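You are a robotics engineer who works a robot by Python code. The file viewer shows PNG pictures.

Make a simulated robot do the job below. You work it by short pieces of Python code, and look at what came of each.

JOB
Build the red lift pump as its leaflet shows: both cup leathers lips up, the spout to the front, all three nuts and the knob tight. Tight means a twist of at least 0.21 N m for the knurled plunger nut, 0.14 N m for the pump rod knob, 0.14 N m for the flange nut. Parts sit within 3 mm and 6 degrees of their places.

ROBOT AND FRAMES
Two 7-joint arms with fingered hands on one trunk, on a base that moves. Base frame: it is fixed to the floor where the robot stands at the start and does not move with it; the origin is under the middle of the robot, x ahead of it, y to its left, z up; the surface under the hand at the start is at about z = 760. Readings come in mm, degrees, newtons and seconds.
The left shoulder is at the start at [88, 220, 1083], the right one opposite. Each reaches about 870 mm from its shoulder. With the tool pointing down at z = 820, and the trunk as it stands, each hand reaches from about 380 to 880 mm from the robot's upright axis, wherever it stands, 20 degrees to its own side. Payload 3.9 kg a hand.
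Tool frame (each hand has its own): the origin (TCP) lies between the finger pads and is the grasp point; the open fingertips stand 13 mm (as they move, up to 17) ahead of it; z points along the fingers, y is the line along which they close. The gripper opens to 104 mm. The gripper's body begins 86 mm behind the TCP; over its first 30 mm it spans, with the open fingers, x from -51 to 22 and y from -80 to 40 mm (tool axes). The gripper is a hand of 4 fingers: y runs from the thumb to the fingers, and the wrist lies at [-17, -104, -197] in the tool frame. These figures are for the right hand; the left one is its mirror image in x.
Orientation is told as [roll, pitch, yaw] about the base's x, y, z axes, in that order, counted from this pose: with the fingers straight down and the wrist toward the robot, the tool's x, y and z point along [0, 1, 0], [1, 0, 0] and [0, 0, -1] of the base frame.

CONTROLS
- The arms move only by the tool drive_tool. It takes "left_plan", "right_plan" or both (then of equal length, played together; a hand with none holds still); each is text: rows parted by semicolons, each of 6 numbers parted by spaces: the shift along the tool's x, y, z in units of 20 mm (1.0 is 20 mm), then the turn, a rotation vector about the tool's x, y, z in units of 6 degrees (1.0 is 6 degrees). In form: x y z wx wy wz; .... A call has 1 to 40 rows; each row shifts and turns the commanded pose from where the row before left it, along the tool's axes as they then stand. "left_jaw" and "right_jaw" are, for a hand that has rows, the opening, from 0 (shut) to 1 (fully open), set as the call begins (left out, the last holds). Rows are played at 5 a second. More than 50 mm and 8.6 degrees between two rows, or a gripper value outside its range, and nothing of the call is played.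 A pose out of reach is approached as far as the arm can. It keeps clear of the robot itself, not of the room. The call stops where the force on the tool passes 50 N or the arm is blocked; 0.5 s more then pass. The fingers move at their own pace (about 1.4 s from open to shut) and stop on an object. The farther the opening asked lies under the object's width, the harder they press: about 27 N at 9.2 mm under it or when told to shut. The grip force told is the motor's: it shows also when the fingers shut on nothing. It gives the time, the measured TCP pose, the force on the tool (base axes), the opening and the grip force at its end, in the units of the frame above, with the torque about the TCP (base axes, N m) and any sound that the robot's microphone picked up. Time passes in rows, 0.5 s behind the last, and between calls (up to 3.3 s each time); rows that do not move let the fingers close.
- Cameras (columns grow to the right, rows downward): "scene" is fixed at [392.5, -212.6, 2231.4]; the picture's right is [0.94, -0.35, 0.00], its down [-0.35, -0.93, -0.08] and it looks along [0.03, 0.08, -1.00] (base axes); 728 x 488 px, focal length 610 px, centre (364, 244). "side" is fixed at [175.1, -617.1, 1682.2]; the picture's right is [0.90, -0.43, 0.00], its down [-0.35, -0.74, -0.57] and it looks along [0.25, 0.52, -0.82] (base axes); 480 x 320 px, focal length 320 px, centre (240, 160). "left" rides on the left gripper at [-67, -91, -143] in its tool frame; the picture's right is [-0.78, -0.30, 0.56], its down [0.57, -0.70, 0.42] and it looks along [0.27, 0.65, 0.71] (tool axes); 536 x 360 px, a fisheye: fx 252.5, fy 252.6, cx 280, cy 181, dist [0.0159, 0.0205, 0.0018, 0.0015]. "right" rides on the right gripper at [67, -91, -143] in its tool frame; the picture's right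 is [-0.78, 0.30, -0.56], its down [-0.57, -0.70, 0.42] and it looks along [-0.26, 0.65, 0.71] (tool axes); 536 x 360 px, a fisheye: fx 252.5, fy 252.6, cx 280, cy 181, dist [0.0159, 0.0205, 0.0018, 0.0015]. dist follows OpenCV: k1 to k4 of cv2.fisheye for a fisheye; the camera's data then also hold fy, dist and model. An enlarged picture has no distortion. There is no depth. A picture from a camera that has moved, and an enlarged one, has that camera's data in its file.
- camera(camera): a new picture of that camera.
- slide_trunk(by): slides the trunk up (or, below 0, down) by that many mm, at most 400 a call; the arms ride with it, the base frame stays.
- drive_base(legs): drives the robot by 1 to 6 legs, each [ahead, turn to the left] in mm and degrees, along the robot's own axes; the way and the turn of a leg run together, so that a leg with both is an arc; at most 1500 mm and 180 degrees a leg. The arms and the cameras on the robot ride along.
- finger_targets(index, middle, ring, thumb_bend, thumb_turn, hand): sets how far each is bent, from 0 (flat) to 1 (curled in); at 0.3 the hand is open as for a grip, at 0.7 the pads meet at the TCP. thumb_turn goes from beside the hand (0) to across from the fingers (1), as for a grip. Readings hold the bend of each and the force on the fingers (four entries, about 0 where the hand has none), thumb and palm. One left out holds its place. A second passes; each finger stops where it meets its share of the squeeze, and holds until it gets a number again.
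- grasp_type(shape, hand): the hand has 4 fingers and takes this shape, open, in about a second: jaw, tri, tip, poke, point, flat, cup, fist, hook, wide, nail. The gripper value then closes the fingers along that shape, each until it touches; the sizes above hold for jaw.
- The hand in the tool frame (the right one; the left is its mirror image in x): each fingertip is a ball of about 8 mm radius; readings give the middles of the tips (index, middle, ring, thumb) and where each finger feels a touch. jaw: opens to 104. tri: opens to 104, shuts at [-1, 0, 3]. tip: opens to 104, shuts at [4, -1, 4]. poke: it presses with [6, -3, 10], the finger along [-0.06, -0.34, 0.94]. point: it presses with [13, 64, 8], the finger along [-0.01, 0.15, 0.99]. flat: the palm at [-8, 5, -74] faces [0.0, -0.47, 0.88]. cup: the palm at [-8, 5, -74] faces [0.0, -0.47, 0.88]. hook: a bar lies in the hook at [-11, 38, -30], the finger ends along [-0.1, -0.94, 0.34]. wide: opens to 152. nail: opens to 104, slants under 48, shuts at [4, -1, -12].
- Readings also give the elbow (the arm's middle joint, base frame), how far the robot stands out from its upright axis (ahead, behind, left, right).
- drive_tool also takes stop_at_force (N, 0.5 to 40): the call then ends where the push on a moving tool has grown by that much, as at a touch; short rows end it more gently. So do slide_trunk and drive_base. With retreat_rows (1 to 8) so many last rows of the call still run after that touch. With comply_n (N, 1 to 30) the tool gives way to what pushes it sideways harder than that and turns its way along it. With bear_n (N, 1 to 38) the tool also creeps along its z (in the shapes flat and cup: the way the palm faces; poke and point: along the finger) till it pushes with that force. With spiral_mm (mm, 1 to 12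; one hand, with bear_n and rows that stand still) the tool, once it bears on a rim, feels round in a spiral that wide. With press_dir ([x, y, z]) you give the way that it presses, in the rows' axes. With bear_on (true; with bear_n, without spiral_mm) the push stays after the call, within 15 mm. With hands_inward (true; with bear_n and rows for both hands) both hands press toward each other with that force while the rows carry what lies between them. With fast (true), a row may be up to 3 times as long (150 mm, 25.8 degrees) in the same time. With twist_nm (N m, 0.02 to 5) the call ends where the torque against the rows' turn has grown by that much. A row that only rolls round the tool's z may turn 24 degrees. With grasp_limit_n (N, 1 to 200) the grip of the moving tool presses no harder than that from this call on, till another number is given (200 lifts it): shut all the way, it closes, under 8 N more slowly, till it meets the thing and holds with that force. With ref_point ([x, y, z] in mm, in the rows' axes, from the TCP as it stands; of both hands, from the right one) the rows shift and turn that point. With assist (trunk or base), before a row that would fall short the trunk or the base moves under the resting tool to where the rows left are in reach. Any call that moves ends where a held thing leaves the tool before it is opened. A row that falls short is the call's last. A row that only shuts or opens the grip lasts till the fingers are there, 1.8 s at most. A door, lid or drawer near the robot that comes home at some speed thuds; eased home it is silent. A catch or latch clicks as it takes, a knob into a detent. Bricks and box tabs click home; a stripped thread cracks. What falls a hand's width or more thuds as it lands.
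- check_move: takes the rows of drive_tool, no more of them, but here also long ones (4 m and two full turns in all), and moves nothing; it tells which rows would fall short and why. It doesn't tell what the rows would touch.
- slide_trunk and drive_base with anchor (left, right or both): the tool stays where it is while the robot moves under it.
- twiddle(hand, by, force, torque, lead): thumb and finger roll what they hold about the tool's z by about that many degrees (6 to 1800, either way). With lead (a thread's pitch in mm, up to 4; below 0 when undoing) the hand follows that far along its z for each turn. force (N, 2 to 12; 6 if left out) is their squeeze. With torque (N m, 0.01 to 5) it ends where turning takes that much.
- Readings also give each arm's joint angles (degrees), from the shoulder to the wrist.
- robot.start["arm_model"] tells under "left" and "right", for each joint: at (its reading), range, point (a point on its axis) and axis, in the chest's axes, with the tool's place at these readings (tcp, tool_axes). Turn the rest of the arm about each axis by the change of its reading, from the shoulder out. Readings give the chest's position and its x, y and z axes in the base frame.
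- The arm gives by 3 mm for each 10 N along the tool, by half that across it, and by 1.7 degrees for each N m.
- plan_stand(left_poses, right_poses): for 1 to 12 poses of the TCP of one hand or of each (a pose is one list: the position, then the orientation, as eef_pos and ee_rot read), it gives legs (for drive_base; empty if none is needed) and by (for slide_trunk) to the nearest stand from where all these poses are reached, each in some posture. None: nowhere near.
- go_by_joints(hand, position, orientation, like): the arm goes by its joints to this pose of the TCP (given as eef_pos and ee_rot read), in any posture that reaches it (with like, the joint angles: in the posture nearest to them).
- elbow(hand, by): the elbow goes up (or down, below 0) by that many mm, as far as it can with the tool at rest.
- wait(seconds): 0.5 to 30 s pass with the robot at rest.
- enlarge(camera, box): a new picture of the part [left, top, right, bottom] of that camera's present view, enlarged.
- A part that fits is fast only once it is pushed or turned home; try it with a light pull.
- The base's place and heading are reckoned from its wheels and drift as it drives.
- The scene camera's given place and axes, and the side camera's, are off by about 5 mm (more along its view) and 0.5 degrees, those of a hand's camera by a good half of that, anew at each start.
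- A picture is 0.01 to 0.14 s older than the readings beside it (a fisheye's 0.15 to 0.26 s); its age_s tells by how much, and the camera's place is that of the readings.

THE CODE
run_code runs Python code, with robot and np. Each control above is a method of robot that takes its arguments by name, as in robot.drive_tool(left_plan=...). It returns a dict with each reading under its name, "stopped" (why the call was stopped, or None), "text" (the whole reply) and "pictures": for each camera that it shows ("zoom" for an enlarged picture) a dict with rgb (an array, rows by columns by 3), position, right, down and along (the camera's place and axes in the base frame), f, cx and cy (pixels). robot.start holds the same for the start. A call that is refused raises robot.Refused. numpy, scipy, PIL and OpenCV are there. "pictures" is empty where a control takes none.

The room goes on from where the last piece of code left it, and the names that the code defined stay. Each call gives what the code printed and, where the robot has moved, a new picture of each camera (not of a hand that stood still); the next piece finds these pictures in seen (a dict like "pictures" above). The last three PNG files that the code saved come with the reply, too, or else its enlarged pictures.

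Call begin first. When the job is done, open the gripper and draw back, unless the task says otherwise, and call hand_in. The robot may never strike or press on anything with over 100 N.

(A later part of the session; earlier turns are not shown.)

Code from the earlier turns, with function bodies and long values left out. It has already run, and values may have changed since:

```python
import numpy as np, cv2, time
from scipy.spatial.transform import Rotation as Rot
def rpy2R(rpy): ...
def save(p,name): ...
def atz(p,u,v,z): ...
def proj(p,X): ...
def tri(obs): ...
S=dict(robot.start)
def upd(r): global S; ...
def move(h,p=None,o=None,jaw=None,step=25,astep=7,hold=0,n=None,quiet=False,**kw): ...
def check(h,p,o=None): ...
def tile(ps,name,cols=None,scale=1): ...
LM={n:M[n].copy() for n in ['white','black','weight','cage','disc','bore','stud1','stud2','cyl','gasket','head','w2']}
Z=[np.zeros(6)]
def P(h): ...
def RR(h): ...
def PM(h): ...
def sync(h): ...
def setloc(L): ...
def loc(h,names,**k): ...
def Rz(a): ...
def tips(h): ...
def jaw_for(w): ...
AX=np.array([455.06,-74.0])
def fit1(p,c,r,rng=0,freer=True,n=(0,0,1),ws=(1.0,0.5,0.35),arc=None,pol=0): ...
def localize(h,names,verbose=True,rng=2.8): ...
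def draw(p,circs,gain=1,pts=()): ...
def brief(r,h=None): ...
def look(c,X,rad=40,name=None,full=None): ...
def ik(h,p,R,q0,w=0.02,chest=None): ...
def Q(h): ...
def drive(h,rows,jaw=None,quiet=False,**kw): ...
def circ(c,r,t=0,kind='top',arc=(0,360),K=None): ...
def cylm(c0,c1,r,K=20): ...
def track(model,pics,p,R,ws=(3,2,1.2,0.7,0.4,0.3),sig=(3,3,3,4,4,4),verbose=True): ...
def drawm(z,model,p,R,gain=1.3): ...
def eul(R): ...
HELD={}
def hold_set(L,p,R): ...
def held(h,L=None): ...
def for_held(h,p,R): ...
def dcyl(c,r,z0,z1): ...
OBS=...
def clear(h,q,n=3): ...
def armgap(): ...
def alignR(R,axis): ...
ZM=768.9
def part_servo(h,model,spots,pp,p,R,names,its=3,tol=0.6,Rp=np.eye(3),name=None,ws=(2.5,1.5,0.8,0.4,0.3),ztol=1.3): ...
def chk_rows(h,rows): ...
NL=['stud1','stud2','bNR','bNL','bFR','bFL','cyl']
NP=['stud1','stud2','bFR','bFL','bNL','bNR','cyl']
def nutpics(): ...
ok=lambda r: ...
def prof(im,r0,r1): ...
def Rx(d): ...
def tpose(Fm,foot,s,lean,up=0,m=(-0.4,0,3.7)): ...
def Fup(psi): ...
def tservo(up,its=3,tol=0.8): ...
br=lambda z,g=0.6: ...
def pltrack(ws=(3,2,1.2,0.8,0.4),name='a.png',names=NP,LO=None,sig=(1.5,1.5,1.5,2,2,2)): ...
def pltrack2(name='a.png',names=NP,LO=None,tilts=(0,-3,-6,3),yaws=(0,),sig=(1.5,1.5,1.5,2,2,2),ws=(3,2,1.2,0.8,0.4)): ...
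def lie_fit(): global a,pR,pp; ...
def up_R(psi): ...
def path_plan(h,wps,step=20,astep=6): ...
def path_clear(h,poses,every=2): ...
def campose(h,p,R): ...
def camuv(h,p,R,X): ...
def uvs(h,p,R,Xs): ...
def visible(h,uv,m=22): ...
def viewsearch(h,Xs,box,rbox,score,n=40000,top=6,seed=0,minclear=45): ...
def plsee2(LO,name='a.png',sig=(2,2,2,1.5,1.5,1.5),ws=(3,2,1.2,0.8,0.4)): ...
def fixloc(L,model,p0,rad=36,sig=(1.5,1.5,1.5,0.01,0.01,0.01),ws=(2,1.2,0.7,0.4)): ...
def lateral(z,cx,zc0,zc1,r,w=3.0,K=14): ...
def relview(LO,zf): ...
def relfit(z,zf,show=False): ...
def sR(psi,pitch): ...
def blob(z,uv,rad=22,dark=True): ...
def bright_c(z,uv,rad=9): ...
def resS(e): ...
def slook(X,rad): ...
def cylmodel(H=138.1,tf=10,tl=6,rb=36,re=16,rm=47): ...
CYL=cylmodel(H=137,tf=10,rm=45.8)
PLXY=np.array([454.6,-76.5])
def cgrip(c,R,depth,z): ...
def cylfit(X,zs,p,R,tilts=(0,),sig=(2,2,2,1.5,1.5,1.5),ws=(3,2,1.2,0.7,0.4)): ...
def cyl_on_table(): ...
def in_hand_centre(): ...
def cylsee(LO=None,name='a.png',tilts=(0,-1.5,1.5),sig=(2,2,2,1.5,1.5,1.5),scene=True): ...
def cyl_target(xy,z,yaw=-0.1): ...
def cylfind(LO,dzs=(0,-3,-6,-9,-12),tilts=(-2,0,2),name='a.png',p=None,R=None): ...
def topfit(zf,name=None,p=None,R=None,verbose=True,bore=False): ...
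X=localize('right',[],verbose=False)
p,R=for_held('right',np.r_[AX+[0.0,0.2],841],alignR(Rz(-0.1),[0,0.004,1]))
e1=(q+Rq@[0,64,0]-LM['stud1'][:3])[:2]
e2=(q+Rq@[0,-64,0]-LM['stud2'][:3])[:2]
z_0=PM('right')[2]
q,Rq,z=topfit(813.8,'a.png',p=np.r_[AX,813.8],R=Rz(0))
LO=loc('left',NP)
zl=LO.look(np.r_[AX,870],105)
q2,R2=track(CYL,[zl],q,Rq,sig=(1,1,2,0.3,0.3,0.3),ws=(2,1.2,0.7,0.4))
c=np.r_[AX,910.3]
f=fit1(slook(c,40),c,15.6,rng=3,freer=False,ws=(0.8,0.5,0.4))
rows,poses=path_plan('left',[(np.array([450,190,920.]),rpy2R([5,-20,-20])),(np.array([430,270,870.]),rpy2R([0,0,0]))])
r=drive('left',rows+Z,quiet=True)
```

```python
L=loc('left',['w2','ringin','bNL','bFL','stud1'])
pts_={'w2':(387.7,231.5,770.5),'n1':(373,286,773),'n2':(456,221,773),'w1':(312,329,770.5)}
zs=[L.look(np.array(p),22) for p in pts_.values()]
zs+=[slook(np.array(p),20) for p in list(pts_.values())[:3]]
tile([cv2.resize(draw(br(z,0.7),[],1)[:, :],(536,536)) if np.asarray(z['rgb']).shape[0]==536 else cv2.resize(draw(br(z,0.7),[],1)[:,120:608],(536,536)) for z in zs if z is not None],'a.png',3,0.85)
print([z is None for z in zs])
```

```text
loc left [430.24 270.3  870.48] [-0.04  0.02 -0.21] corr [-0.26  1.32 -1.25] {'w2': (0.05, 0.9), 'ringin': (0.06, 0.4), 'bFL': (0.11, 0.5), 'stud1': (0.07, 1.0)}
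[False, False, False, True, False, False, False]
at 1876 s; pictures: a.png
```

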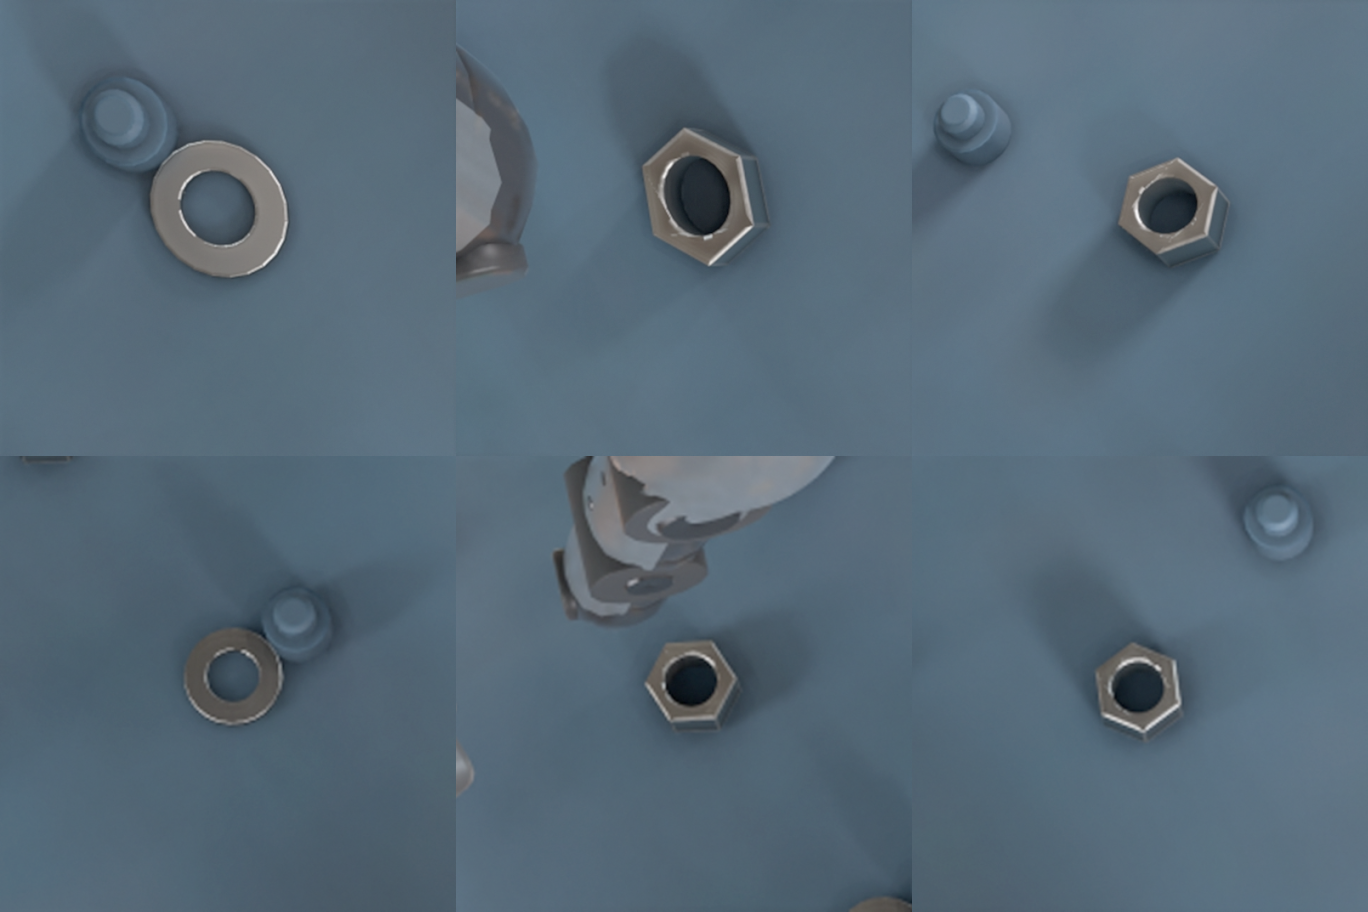

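```python
out=[]
for w in (40,26,20,15,10,3):
    r=drive('left',Z*3,jaw=jaw_for(w),grasp_limit_n=200,quiet=True);T=tips('left');print(w,r['left_gripper_width'],T[0],T[3],S['left_bend'])
    if w in(26,15):
        X=localize('left',[],verbose=False);c=X.p+X.R@np.array([-4,-1,-4.]);z=X.look(c,28);out.append(draw(br(z,0.6),[],1,pts=X.p+T[[0,3]]@X.R.T))
        out.append(cv2.resize(br(look('side',c,45),0.7)['rgb'][:,80:400],(536,536)))
r=drive('left',Z*3,jaw=jaw_for(26),quiet=True)
tile(out,'a.png',2,1.0)
```

```text
40 40.3 [-10.1  26.8 -11.9] [ -0.6 -28.  -12.6] [0.65, 0.93, 0.95, 0.43, 1.0]
26 26.3 [ -8.8  19.3 -12.2] [ -0.9 -22.3 -12.9] [0.71, 0.93, 0.95, 0.5, 1.0]
20 20.0 [ -8.3  17.6 -12.5] [ -1.4 -18.5 -12.7] [0.72, 0.93, 0.95, 0.5, 1.0]
15 15.0 [ -8.1  14.1 -11.9] [  0.  -16.3 -14.2] [0.73, 0.93, 0.95, 0.5, 1.0]
10 9.6 [ -7.8  10.9 -12.2] [ -0.8 -13.2 -14.2] [0.74, 0.93, 0.95, 0.5, 1.0]
3 2.4 [ -7.9   7.5 -12.4] [ -0.5  -9.5 -13.3] [0.75, 0.93, 0.95, 0.52, 1.0]
at 1893 s; pictures: scene, left, side, a.png
```

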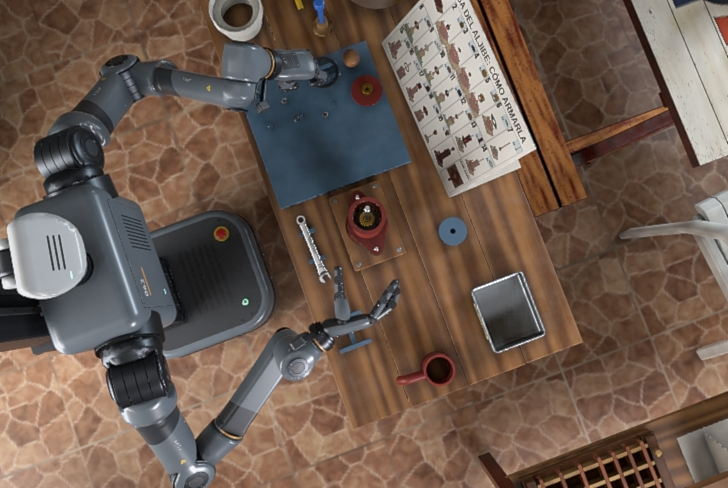

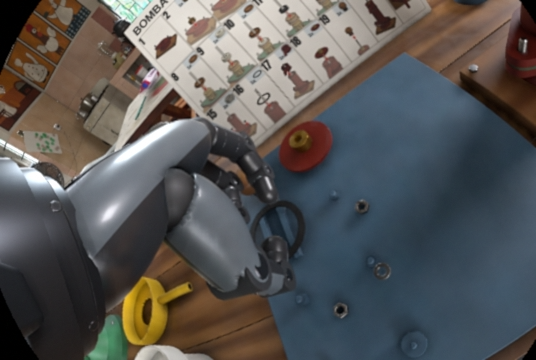

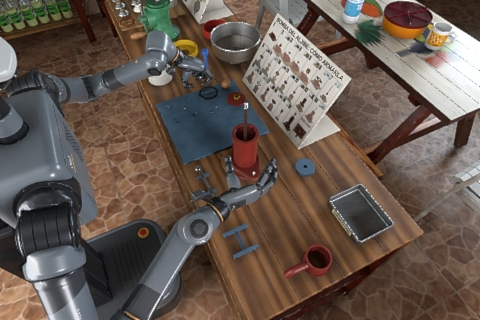

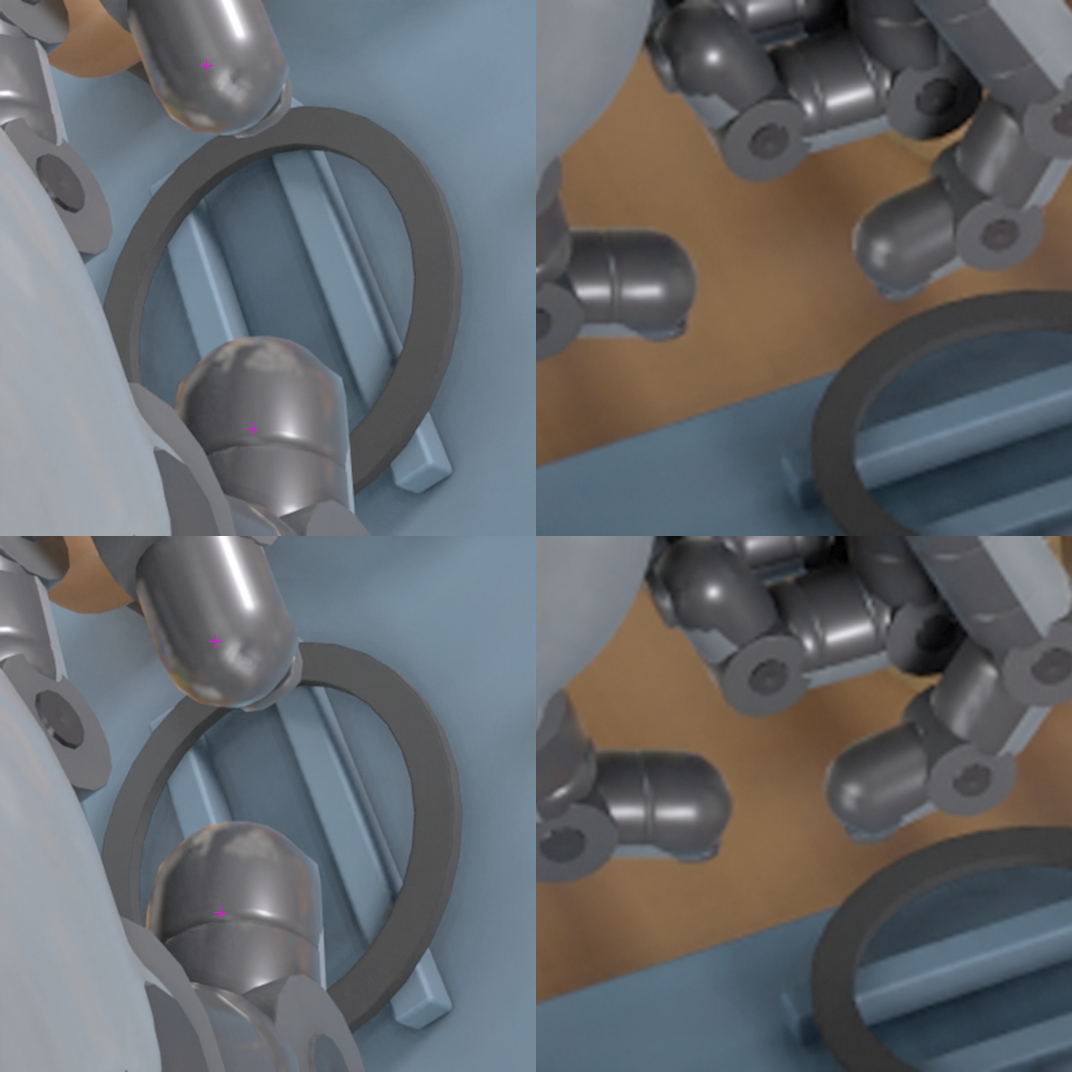

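```python
WASH=[circ((0,0,1.6),7.95,t=1.6,kind='outer',K=48),circ((0,0,1.6),4.3,t=1.6,kind='hole',K=32)]
rows,poses=path_plan('left',[(np.array([345,340,840.]),rpy2R([0,0,0]))]);path_clear('left',poses,4);print(chk_rows('left',rows)[:50])
r=drive('left',rows+Z,quiet=True);print(Q('left'),S['left_elbow'])
L=loc('left',['w2','ringin','bNL','bFL','stud1'])
z=L.look(np.array([312,329,770.]),35)
save(cv2.resize(draw(br(z,0.7),[((312,329,770.5),8)],1),None,fx=1.5,fy=1.5),'a.png')
```

```text
0 [ 13.  46.  -8. 127.  35. -90.  33.] 0.0 [(114, 'palm', 'bottle'), (149, 'palm', 'table')]
4 [ -3.  46.   4. 135.  37. -87.  27.] 0.0 [(115, 'palm', 'bottle'), (128, 'palm', 'table')]
5 [ -7.  45.   7. 136.  37. -86.  25.] 0.0 [(120, 'palm', 'bottle'), (123, 'palm', 'table')]
every row is in reach
left fingertips at the last 
[ -8.1  45.2   7.3 137.1  37.6 -85.5  25.7] [-60.2, 429.6, 870.8]
loc left [343.21 340.19 839.23] [-0.14 -0.08  0.21] corr [ 0.23 -1.71 -2.01] {'w2': (0.05, 1.0), 'ringin': (0.21, 0.4), 'bNL': (0.09, 0.6)}
at 1900 s; pictures: scene, left, side, a.png
```

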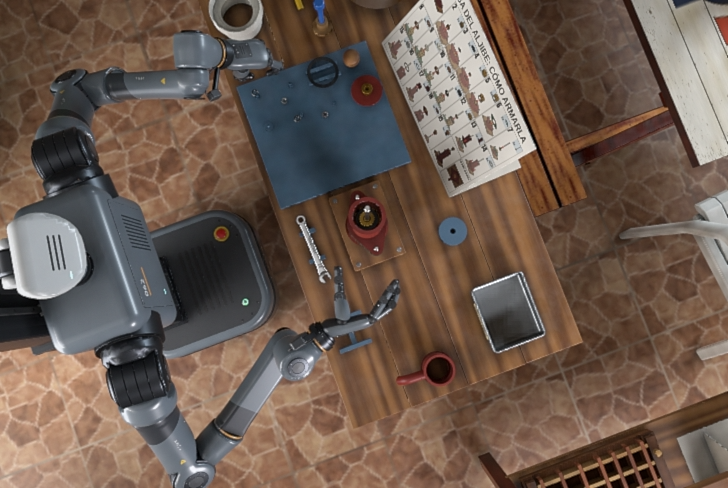

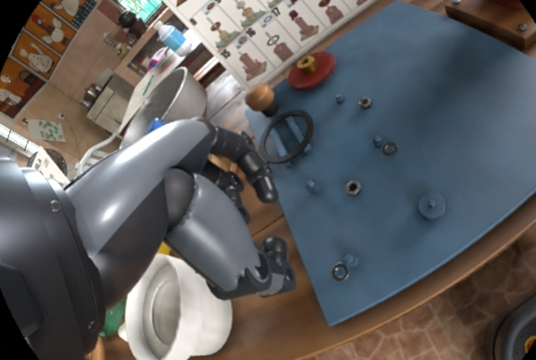

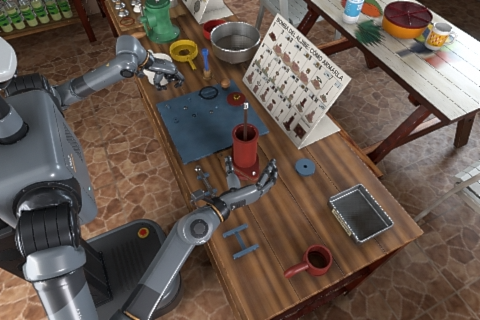

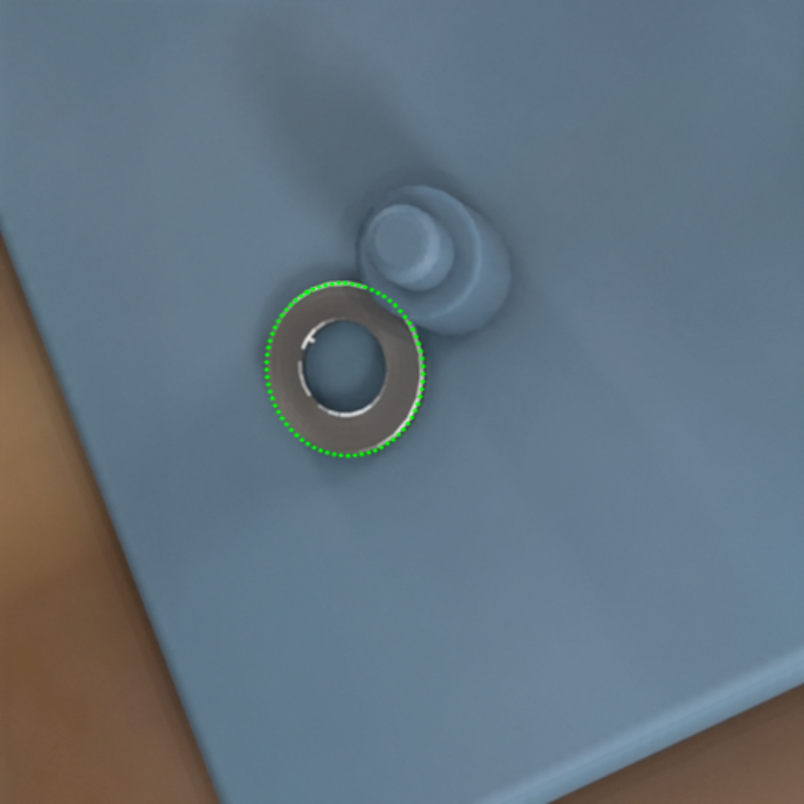

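```python
zs={n:slook(np.array(p),20) for n,p in pts_.items()}
W={}
for n in('w1','w2'):
    q,_=track(WASH,[zs[n]],np.r_[pts_[n][:2],ZM],np.eye(3),sig=(3,3,0.01,0.01,0.01,0.01),ws=(2,1,0.6,0.3),verbose=False);W[n]=q;print(n,q,LASTINL)
def hexm(ang=0): return [circ((0,0,6.5),(6.3,ang),kind='top',K=48),circ((0,0,6.5),3.9,kind='top',K=24)]
for n in('n1','n2'):
    best=None
    for ang in range(0,60,10):
        q,Rq=track(hexm(0),[zs[n]],np.r_[pts_[n][:2],ZM],Rz(ang),sig=(3,3,0.01,0.01,0.01,20),ws=(2,1,0.6,0.3),verbose=False)
        if best is None or LASTINL>best[0]: best=(LASTINL,q,Rq)
    W[n]=best[1];W[n+'R']=best[2];print(n,best[1],eul(best[2]),best[0])
ims=[drawm(br(zs[n],0.7),WASH,W[n],np.eye(3)) for n in('w1','w2')]+[drawm(br(zs[n],0.7),hexm(0),W[n],W[n+'R']) for n in('n1','n2')]
tile(ims,'a.png',2,0.9)
print('peg1 top',tri([(z,400/1.5,238/1.5),(zs['w1'],*proj(zs['w1'],[312,315,785]))]))
print([atz(z,400/1.5,238/1.5,h) for h in(780,785,790)])
```

```text
w1 [311.92 328.66 768.9 ] 57
w2 [387.51 231.46 768.9 ] 60
n1 [372.67 284.7  768.9 ] [ 0.   -0.   14.13] 31
n2 [454.84 219.4  768.9 ] [ 0.   -0.   29.56] 38
peg1 top (array([312.57, 312.6 , 792.65]), [0.35, 0.35])
[array([316.96, 315.78, 780.  ]), array([315.28, 314.66, 785.  ]), array([313.6 , 313.53, 790.  ])]
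at 1904 s; pictures: a.png
```

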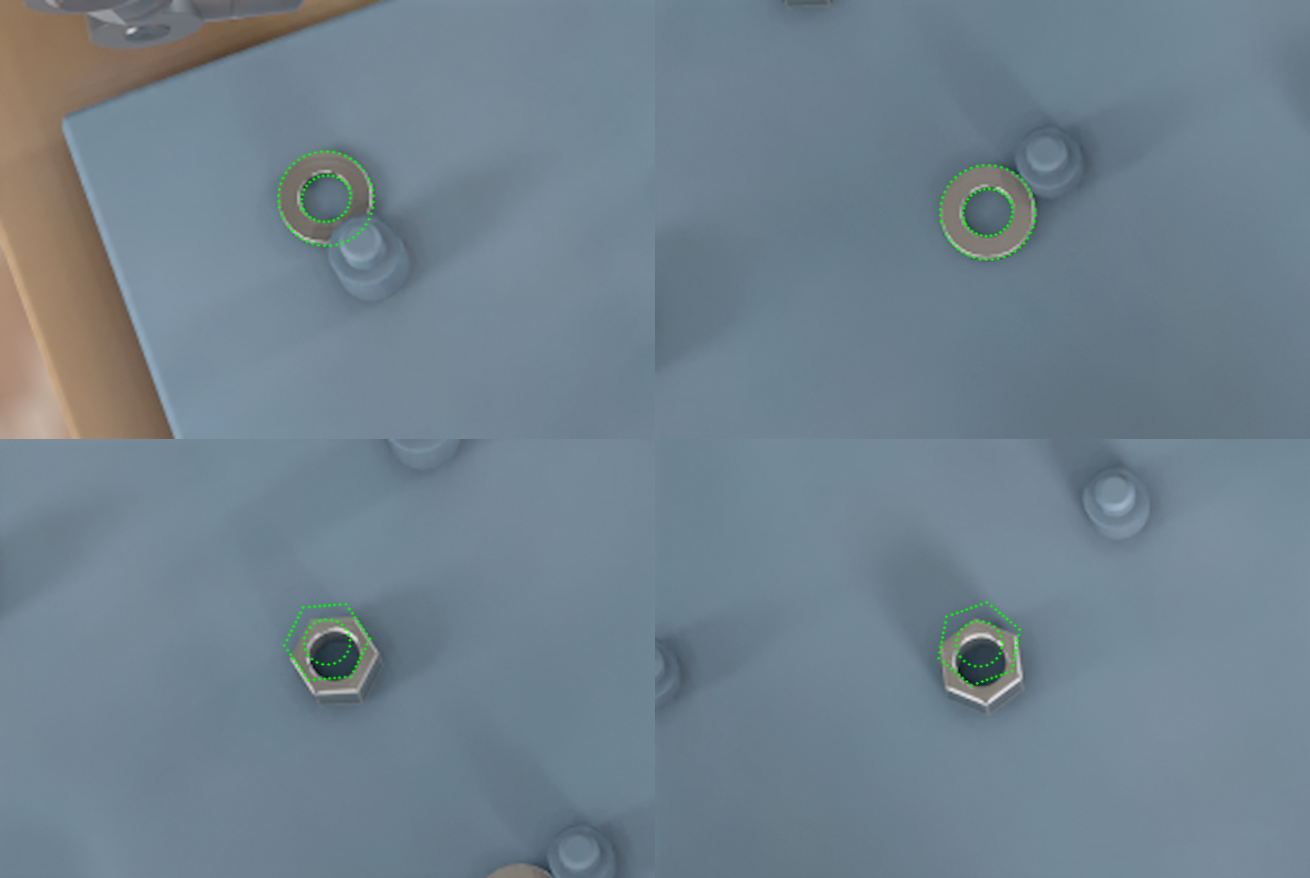

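```python
print(tri([(z,400/1.5,238/1.5),(zs['w1'],360/0.9,243/0.9)]))
def nmid(h): return np.array([-4.3 if h=='left' else 4.3,-1.3,-2.5])
def npose(h,c,yaw,R=None):
    R=rpy2R([0,0,yaw]) if R is None else R;return np.array(c,float)-R@nmid(h),R
for yaw in(10,20,29):
    p,R=npose('left',np.r_[W['w1'][:2],ZM],yaw);q,e=ik('left',p,R,Q('left'));print(yaw,np.round(q),round(e,1),clear('left',q,2),check('left',p,R)[:90])
print(S['chest position'])
```

```text
(array([315.62, 314.67, 783.6 ]), [0.31, 0.31])
10 [-18.  39.  -2. 137.  18. -78.  34.] 0.0 [(49, 'palm', 'table'), (79, 'neck', 'table')] every row is in reach
left fingertips at the last pose, as now bent (base frame): [[334.0,
20 [-17.  37.  -5. 137.  10. -83.  44.] 0.0 [(49, 'palm', 'table'), (79, 'neck', 'table')] every row is in reach
left fingertips at the last pose, as now bent (base frame): [[334.0,
29 [-15.  36.  -8. 136.   4. -88.  53.] 0.0 [(49, 'palm', 'table'), (78, 'neck', 'table')] every row is in reach
left fingertips at the last pose, as now bent (base frame): [[334.0,
[-125.0, -0.6, 1073.8]
at 1907 s; pictures: scene, side
```

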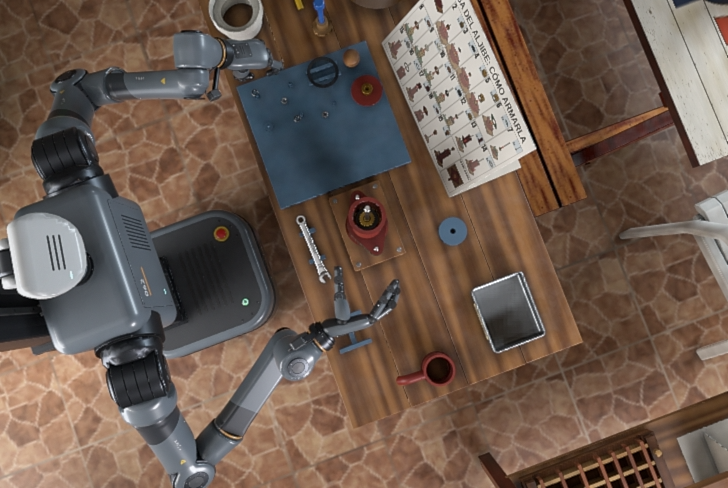

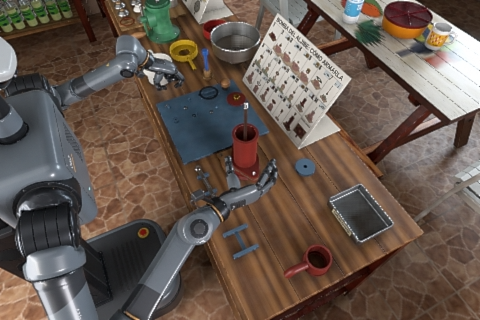

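```python
NM=['w2','ringin','bNL','bFL','stud1']
p,R=npose('left',np.r_[W['w1'][:2],ZM],26)
r=move('left',p+[0,0,30],R,step=12,astep=4,hold=1,quiet=True)
L,p1,R1=part_servo('left',WASH,[((0,0,0),16)],W['w1'],p+[0,0,30],R,NM,its=1,tol=1.0,ztol=2)
r=move('left',P('left')+[0,0,-24],R,step=3,hold=1,quiet=True,stop_at_force=2.5)
L,p1,R1=part_servo('left',WASH,[((0,0,0),22)],W['w1'],p+[0,0,5],R,NM,its=3,tol=0.5,ztol=1.5,name='a.png')
print(L.R.T@(p1-L.p),tips('left')[[0,3]])
```

```text
part at [311.55 329.28 769.78] inl 66 err [-0.2   0.76  0.18] ['w2']
  part at [312.13 329.25 769.04] inl 67 err [-0.37 -0.12 -1.3 ] ['w2', 'ringin']
[-4.25 -1.65  3.82] [[ -9.   20.3 -12.1]
 [ -0.9 -21.7 -12.6]]
at 1917 s; pictures: scene, left, side, a.png
```

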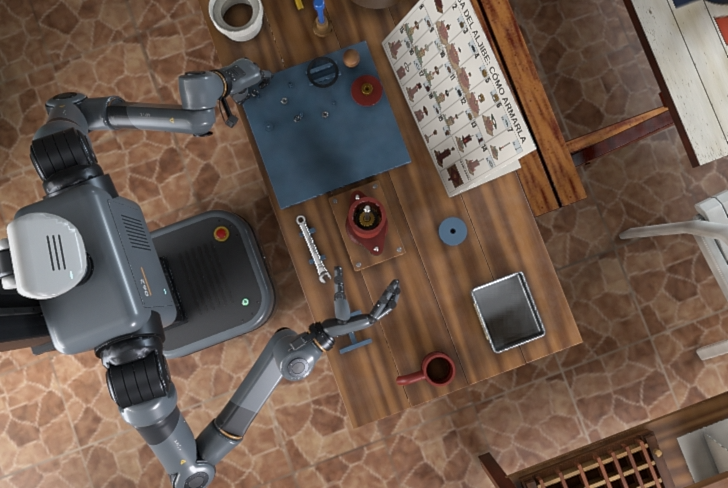

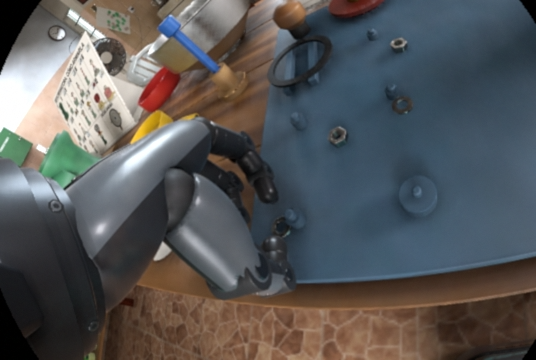

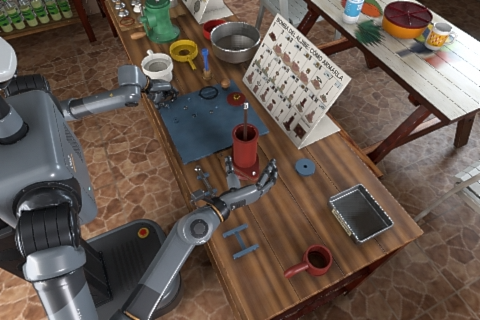

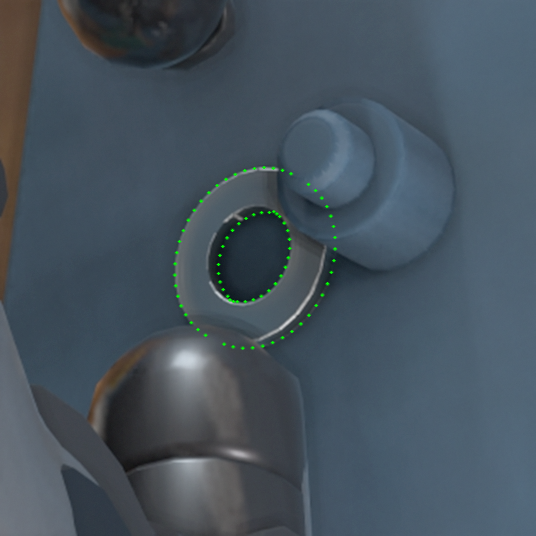

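```python
def npick(h,F=5,lift=16,name='a.png'):
    r=drive(h,Z*10,bear_n=3,quiet=True);brief(r,h)
    X=localize(h,[],verbose=False);c=X.p+X.R@nmid(h);z0=X.look(c,20)
    r=drive(h,Z*8,jaw=0.0,grasp_limit_n=F,bear_n=3,quiet=True);brief(r,h);print(tips(h)[[0,3]].tolist())
    X=localize(h,[],verbose=False);c=X.p+X.R@nmid(h);z1=X.look(c,20);sync(h)
    r=move(h,P(h)+[0,0,lift],step=8,hold=2,quiet=True);brief(r,h);print(tips(h)[[0,3]].tolist())
    X=localize(h,[],verbose=False);c=X.p+X.R@nmid(h);z2=X.look(c,20)
    tile([draw(br(z,0.6),[],1) for z in(z0,z1,z2)],name,3,0.85)
    return X,z2
X,z2=npick('left')
```

```text
L pos [311.7 332.2 765.5] rot [-0.2  0.1 25.8] F [0.29 0.07 1.15] T [0.01 0.   0.01] w 26.5 gf 0.1 t 1921.5
   touch [[-11.3, 18.4, -3.5], None, None, [-5.7, -16.2, -4.6]] ff [2.0, 0.0, 0.1, 0.0, 1.0]
  extra {'stops so far': '1, the hardest at 61 N'}
L pos [311.5 332.2 765.7] rot [-0.2  0.2 25.8] F [0.12 0.16 3.08] T [-0.02 -0.05  0.  ] w 8.8 gf 5.2 t 1925.0
   touch [[-3.8, 6.1, -4.6], None, None, [-3.5, -9.8, -5.4]] ff [5.9, 0.0, 0.0, 0.0, 6.1]
  extra {'stops so far': '1, the hardest at 61 N'}
[[-8.2, 7.8, -11.9], [-0.3, -16.4, -12.7]]
L pos [312.1 333.9 779.7] rot [-0.1  0.3 25.9] F [-0.11 -0.08 -0.17] T [ 0.   -0.02 -0.03] w 7.6 gf 5.4 t 1927.3
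   touch [[-2.6, 4.7, -4.7], None, None, [-2.7, -11.5, -5.6]] ff [3.7, 0.0, 0.1, 0.1, 3.7]
  extra {'stops so far': '1, the hardest at 61 N'}
[[-8.2, 7.8, -11.9], [-0.3, -16.4, -12.7]]
at 1929 s; pictures: scene, left, side, a.png
```

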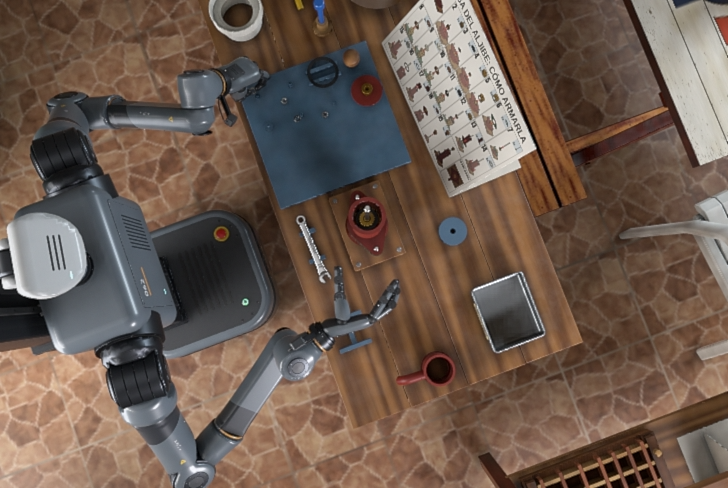

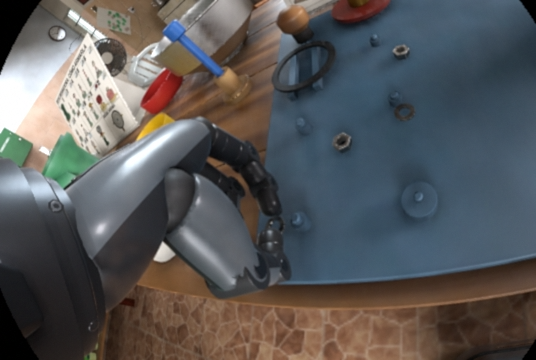

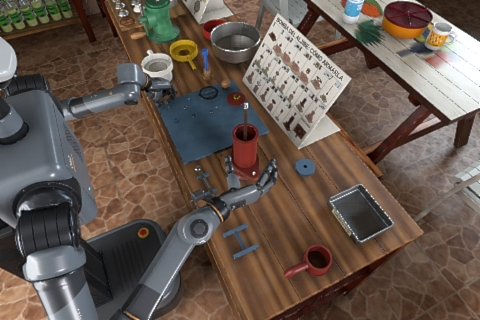

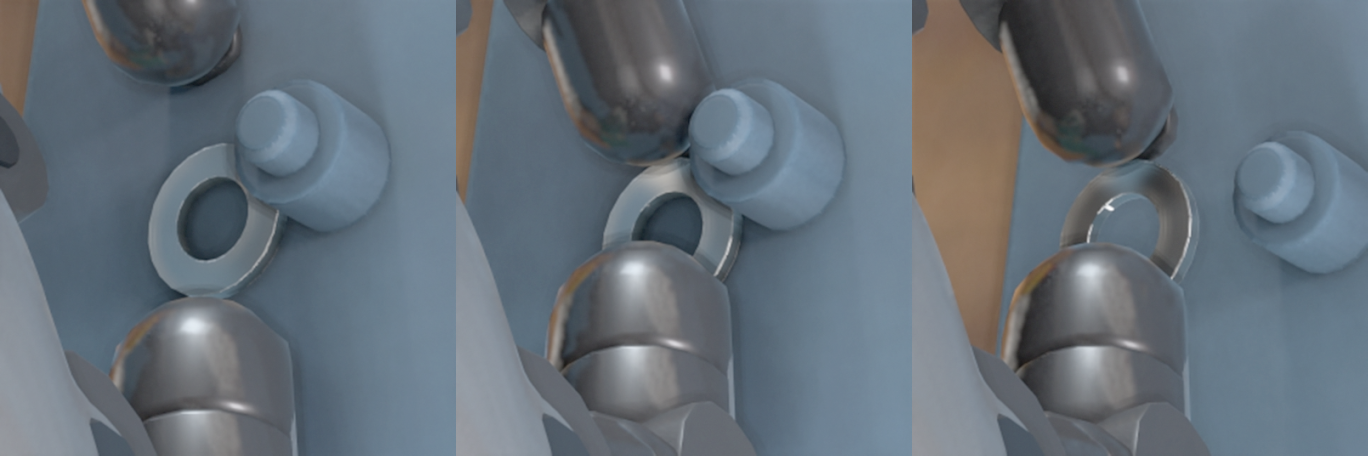

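```python
r=move('left',P('left')+[0,0,60],step=10,quiet=True)
r=move('left',[420,150,880],rpy2R([0,0,0]),step=15,astep=4,hold=1,quiet=True);brief(r,'left')
WV=[circ((0,0,1.6),7.95,t=1.6,kind='outer',K=60),circ((0,0,1.6),4.3,t=1.6,kind='hole',K=40),circ((0,0,1.6),7.95,kind='near',K=60),circ((0,0,1.6),4.3,kind='far',K=40)]
def wash_inhand(h,c0=None,Rw=None,name='a.png',sigz=0.4):
    X=localize(h,[],verbose=False);c=X.p+X.R@(np.array([nmid(h)[0],-2,-3.6]) if c0 is None else c0);z=X.look(c,13);res=[]
    Rw=np.eye(3) if Rw is None else X.R@Rw
    for t in(-12,0,12):
      for dx,dy in((0,0),(1,-1),(-1,-1),(0,1.2)):
        D=Rot.from_rotvec(X.R[:,1]*np.radians(t)).as_matrix()
        q,Rq=track(WV,[z],c+X.R@[dx,dy,0],D@Rw,sig=(2,2,sigz,8,8,0.01),ws=(1.2,0.7,0.4,0.25),verbose=False);res.append((LASTINL,q,Rq))
    res.sort(key=lambda x:-x[0])
    for n,q,Rq in res[:3]: print('  ',n,X.R.T@(q-X.p),'tilt',Rq[:2,2]*57.3)
    n,q,Rq=res[0];hold_set(X,q,Rq)
    if name: save(cv2.resize(drawm(br(z,0.6),WV,q,Rq),None,fx=1.5,fy=1.5),name)
    return X,q,Rq
X,q,Rq=wash_inhand('left')
```

```text
L pos [420.7 151.3 879.9] rot [ 0.2 -0.2  0.3] F [ 0.7 -0.2  0.1] T [-0.02  0.04 -0.01] w 7.9 gf 4.9 t 1935.9
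   touch [[-2.8, 5.2, -5.6], None, None, [-0.8, -10.5, -4.6]] ff [4.1, 0.0, 0.1, 0.0, 4.0]
  extra {'stops so far': '1, the hardest at 61 N'}
   101 [-3.59 -3.25 -3.4 ] tilt [-0.11 -0.49]
   98 [-3.67 -3.39 -3.54] tilt [-1.56  1.43]
   96 [-3.55 -3.21 -3.3 ] tilt [-1.08  0.82]
at 1937 s; pictures: scene, left, side, a.png
```

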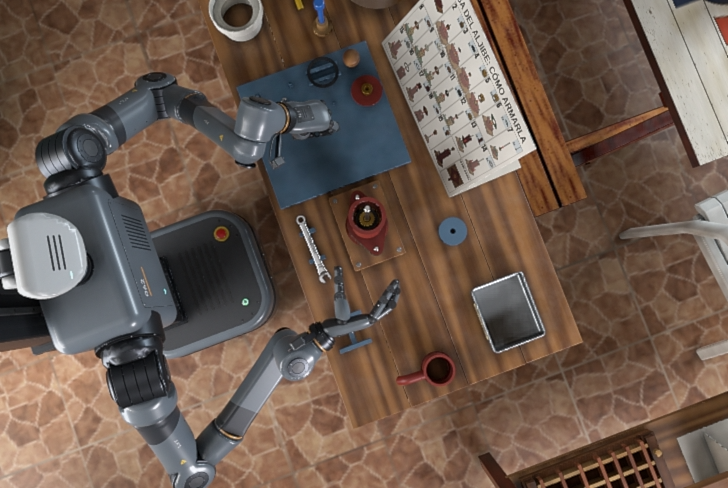

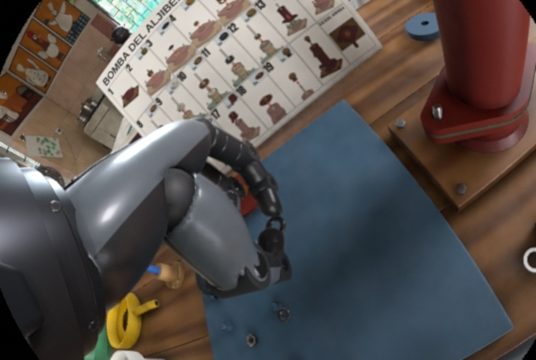

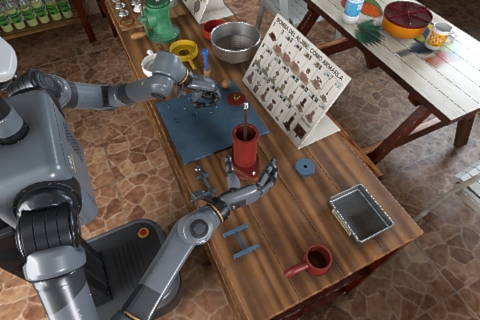

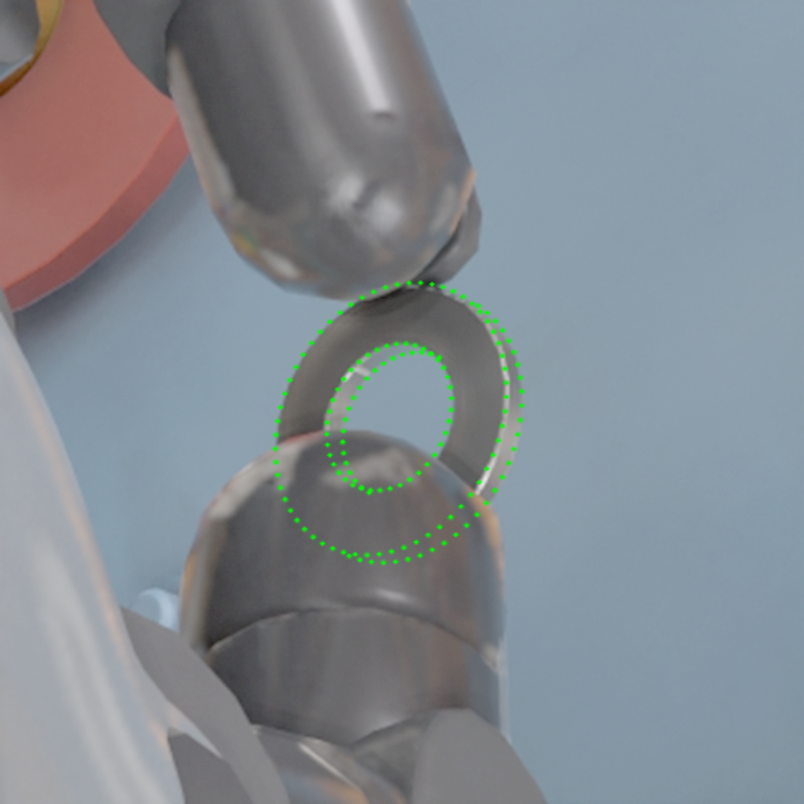

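```python
STUD=[circ((0,0,0),2.97,kind='top',K=30),cylm((0,0,-9),(0,0,-1.5),3.85,K=10)]
ST1=LM['stud1'][:3].copy();ST2=LM['stud2'][:3].copy()
LM.pop('cyl',None);NP=[n for n in NP if n in LM];NL=[n for n in NL if n in LM]
NS=['stud1','stud2','bNL','bFL','bNR','bFR','w2']
def stud_rel(h,st,model,name=None,inh=True):
    L=loc(h,NS,verbose=False);z=L.look(st+[0,0,4],17)
    qs,_=track(STUD[:1],[z],st,np.eye(3),sig=(1.5,1.5,0.3,0.01,0.01,0.01),ws=(1.2,0.7,0.4,0.25),verbose=False);n1=LASTINL
    p,R=held(h,L)
    if inh:
        p,R=track(model,[z],p,R,sig=(1,1,0.2,3,3,0.01),ws=(0.9,0.5,0.3),verbose=False);hold_set(L,p,R)
    print('  stud',qs,n1,'part',p,'tilt',np.round(R[:2,2]*57.3,1),LASTINL,'err',p-qs,L.n)
    im=drawm(dict(z,rgb=drawm(br(z,0.6),STUD[:1],qs,np.eye(3))),model,p,R)
    if name: save(cv2.resize(im,None,fx=1.4,fy=1.4),name)
    return L,p-qs,n1
RL=Rx(-2)@rpy2R([0,0,0])
def hand_for(h,c,R): return np.array(c,float)-R@HELD[h][0]
p=hand_for('left',ST1+[0,0,15],RL)
rows,poses=path_plan('left',[(p+[0,35,10],RL)]);path_clear('left',poses,4)
r=drive('left',rows+Z,quiet=True)
r=move('left',p,RL,step=4,hold=1,quiet=True,stop_at_force=2.5);print(Q('left'),clear('left',Q('left')),armgap())
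for i in range(3):
    L,e,n=stud_rel('left',ST1,WV,'a.png')
    if np.linalg.norm(e[:2])<0.6: break
    move('left',P('left')-np.r_[e[:2],e[2]-15],RL,step=1.5,hold=1,quiet=True,stop_at_force=2.5)
```

```text
0 [  30.   33.  -28.  124.   21. -101.   48.] 0.0 [(121, 'upper', 'table'), (134, 'fore', 'table')]
4 [ 37.  25. -36. 115.  17. -99.  53.] 0.0 [(75, 'cam', 'cyl'), (76, 'palm', 'cyl')]
6 [ 40.  22. -39. 110.  16. -98.  55.] 0.0 [(42, 'palm', 'cyl'), (51, 'cam', 'cyl')]
[ 41.9  18.1 -42.8 105.7  14.3 -96.5  58. ] [(7, 'palm', 'cyl'), (26, 'neck', 'cyl'), (39, 'cam', 'cyl')] [(142, 'cam', 'neck'), (145, 'cam', 'palm')]
  stud [455.29 -10.17 836.72] 29 part [456.8   -9.29 850.89] tilt [2.2 1.8] 118 err [ 1.52  0.88 14.18] ['stud1', 'stud2', 'bNL', 'bNR', 'bFR']
  stud [455.29 -10.19 836.72] 29 part [455.49  -9.22 851.67] tilt [-1.2  0.8] 118 err [ 0.2   0.97 14.95] ['stud1', 'stud2', 'bNL', 'bFL', 'bNR', 'bFR']
  stud [455.3  -10.23 836.73] 20 part [455.6  -11.19 851.16] tilt [2.1 0.7] 113 err [ 0.31 -0.95 14.43] ['stud1', 'stud2', 'bNL', 'bNR', 'bFR']
at 1960 s; pictures: scene, left, side, a.png
```

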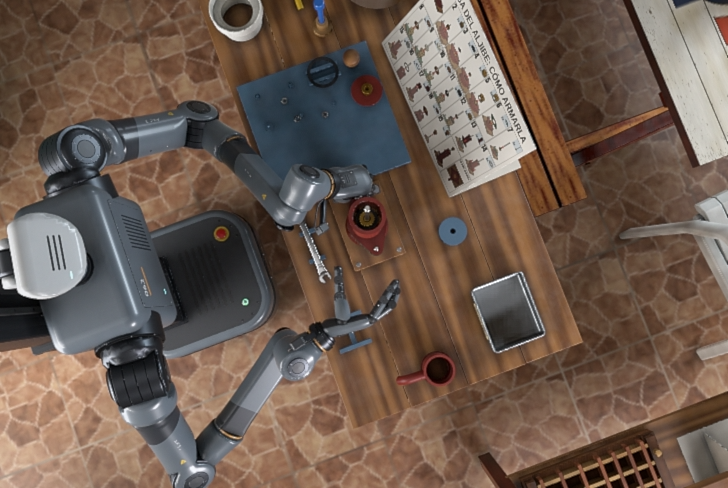

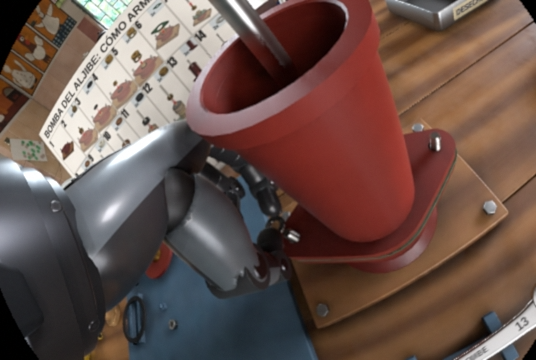

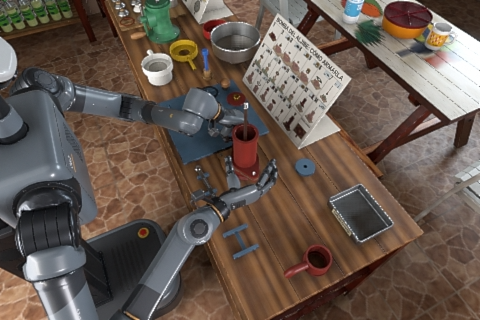

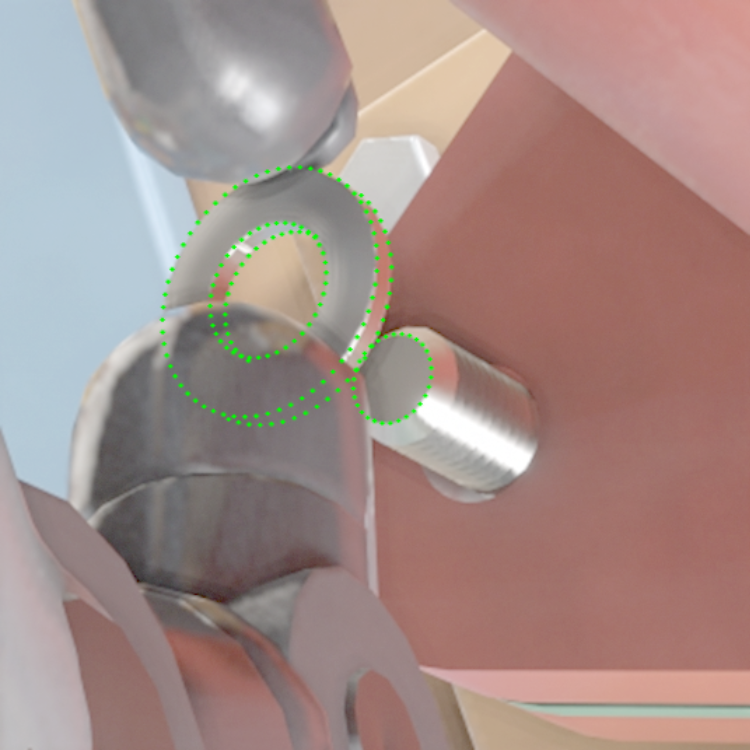

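```python
def part_rel(h,st,model,name=None,inh=True,rad=15):
    L=loc(h,[n for n in NS if np.linalg.norm(LM[n][:3]-st)>1],verbose=False);z=L.look(st+[0,0,3],rad)
    p,R=held(h,L)
    if inh:
        p,R=track(model,[z],p,R,sig=(0.6,0.6,0.2,3,3,0.01),ws=(0.7,0.4,0.3),verbose=False);hold_set(L,p,R)
    print('  part',p,'tilt',np.round(R[:2,2]*57.3,1),LASTINL,'err',p-st,L.n)
    im=drawm(dict(z,rgb=drawm(br(z,0.6),STUD[:1],st,np.eye(3))),model,p,R)
    if name: tile([im,draw(br(z,0.6),[],1)],name,2,1.2)
    return L,p-st
L,e=part_rel('left',ST1,WV)
move('left',P('left')-np.r_[e[:2]*0.7,e[2]-3],RL,step=2,hold=1,quiet=True,stop_at_force=2)
for i in range(5):
    L,e=part_rel('left',ST1,WV,'a.png')
    if np.linalg.norm(e[:2])<0.55 or i==4: break
    move('left',P('left')-np.r_[e[:2]*0.65,(e[2]-2.5)*0.7],RL,step=1.5,hold=1,quiet=True,stop_at_force=2)
```

```text
part [454.97 -10.11 851.98] tilt [-0.4  1.1] 109 err [-0.23 -0.01 15.18] ['stud2', 'bNL', 'bFL', 'bNR', 'bFR']
  part [454.78  -9.29 839.56] tilt [0.6 0.3] 109 err [-0.42  0.81  2.77] ['stud2', 'bNL', 'bNR', 'bFR']
  part [455.02  -9.23 839.39] tilt [ 0.8 -0.2] 103 err [-0.17  0.87  2.6 ] ['stud2', 'bNL', 'bNR', 'bFR']
  part [454.78 -10.25 839.13] tilt [ 0.5 -0.5] 113 err [-0.42 -0.15  2.33] ['stud2', 'bNL', 'bNR', 'bFR']
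at 1981 s; pictures: scene, left, side, a.png
```

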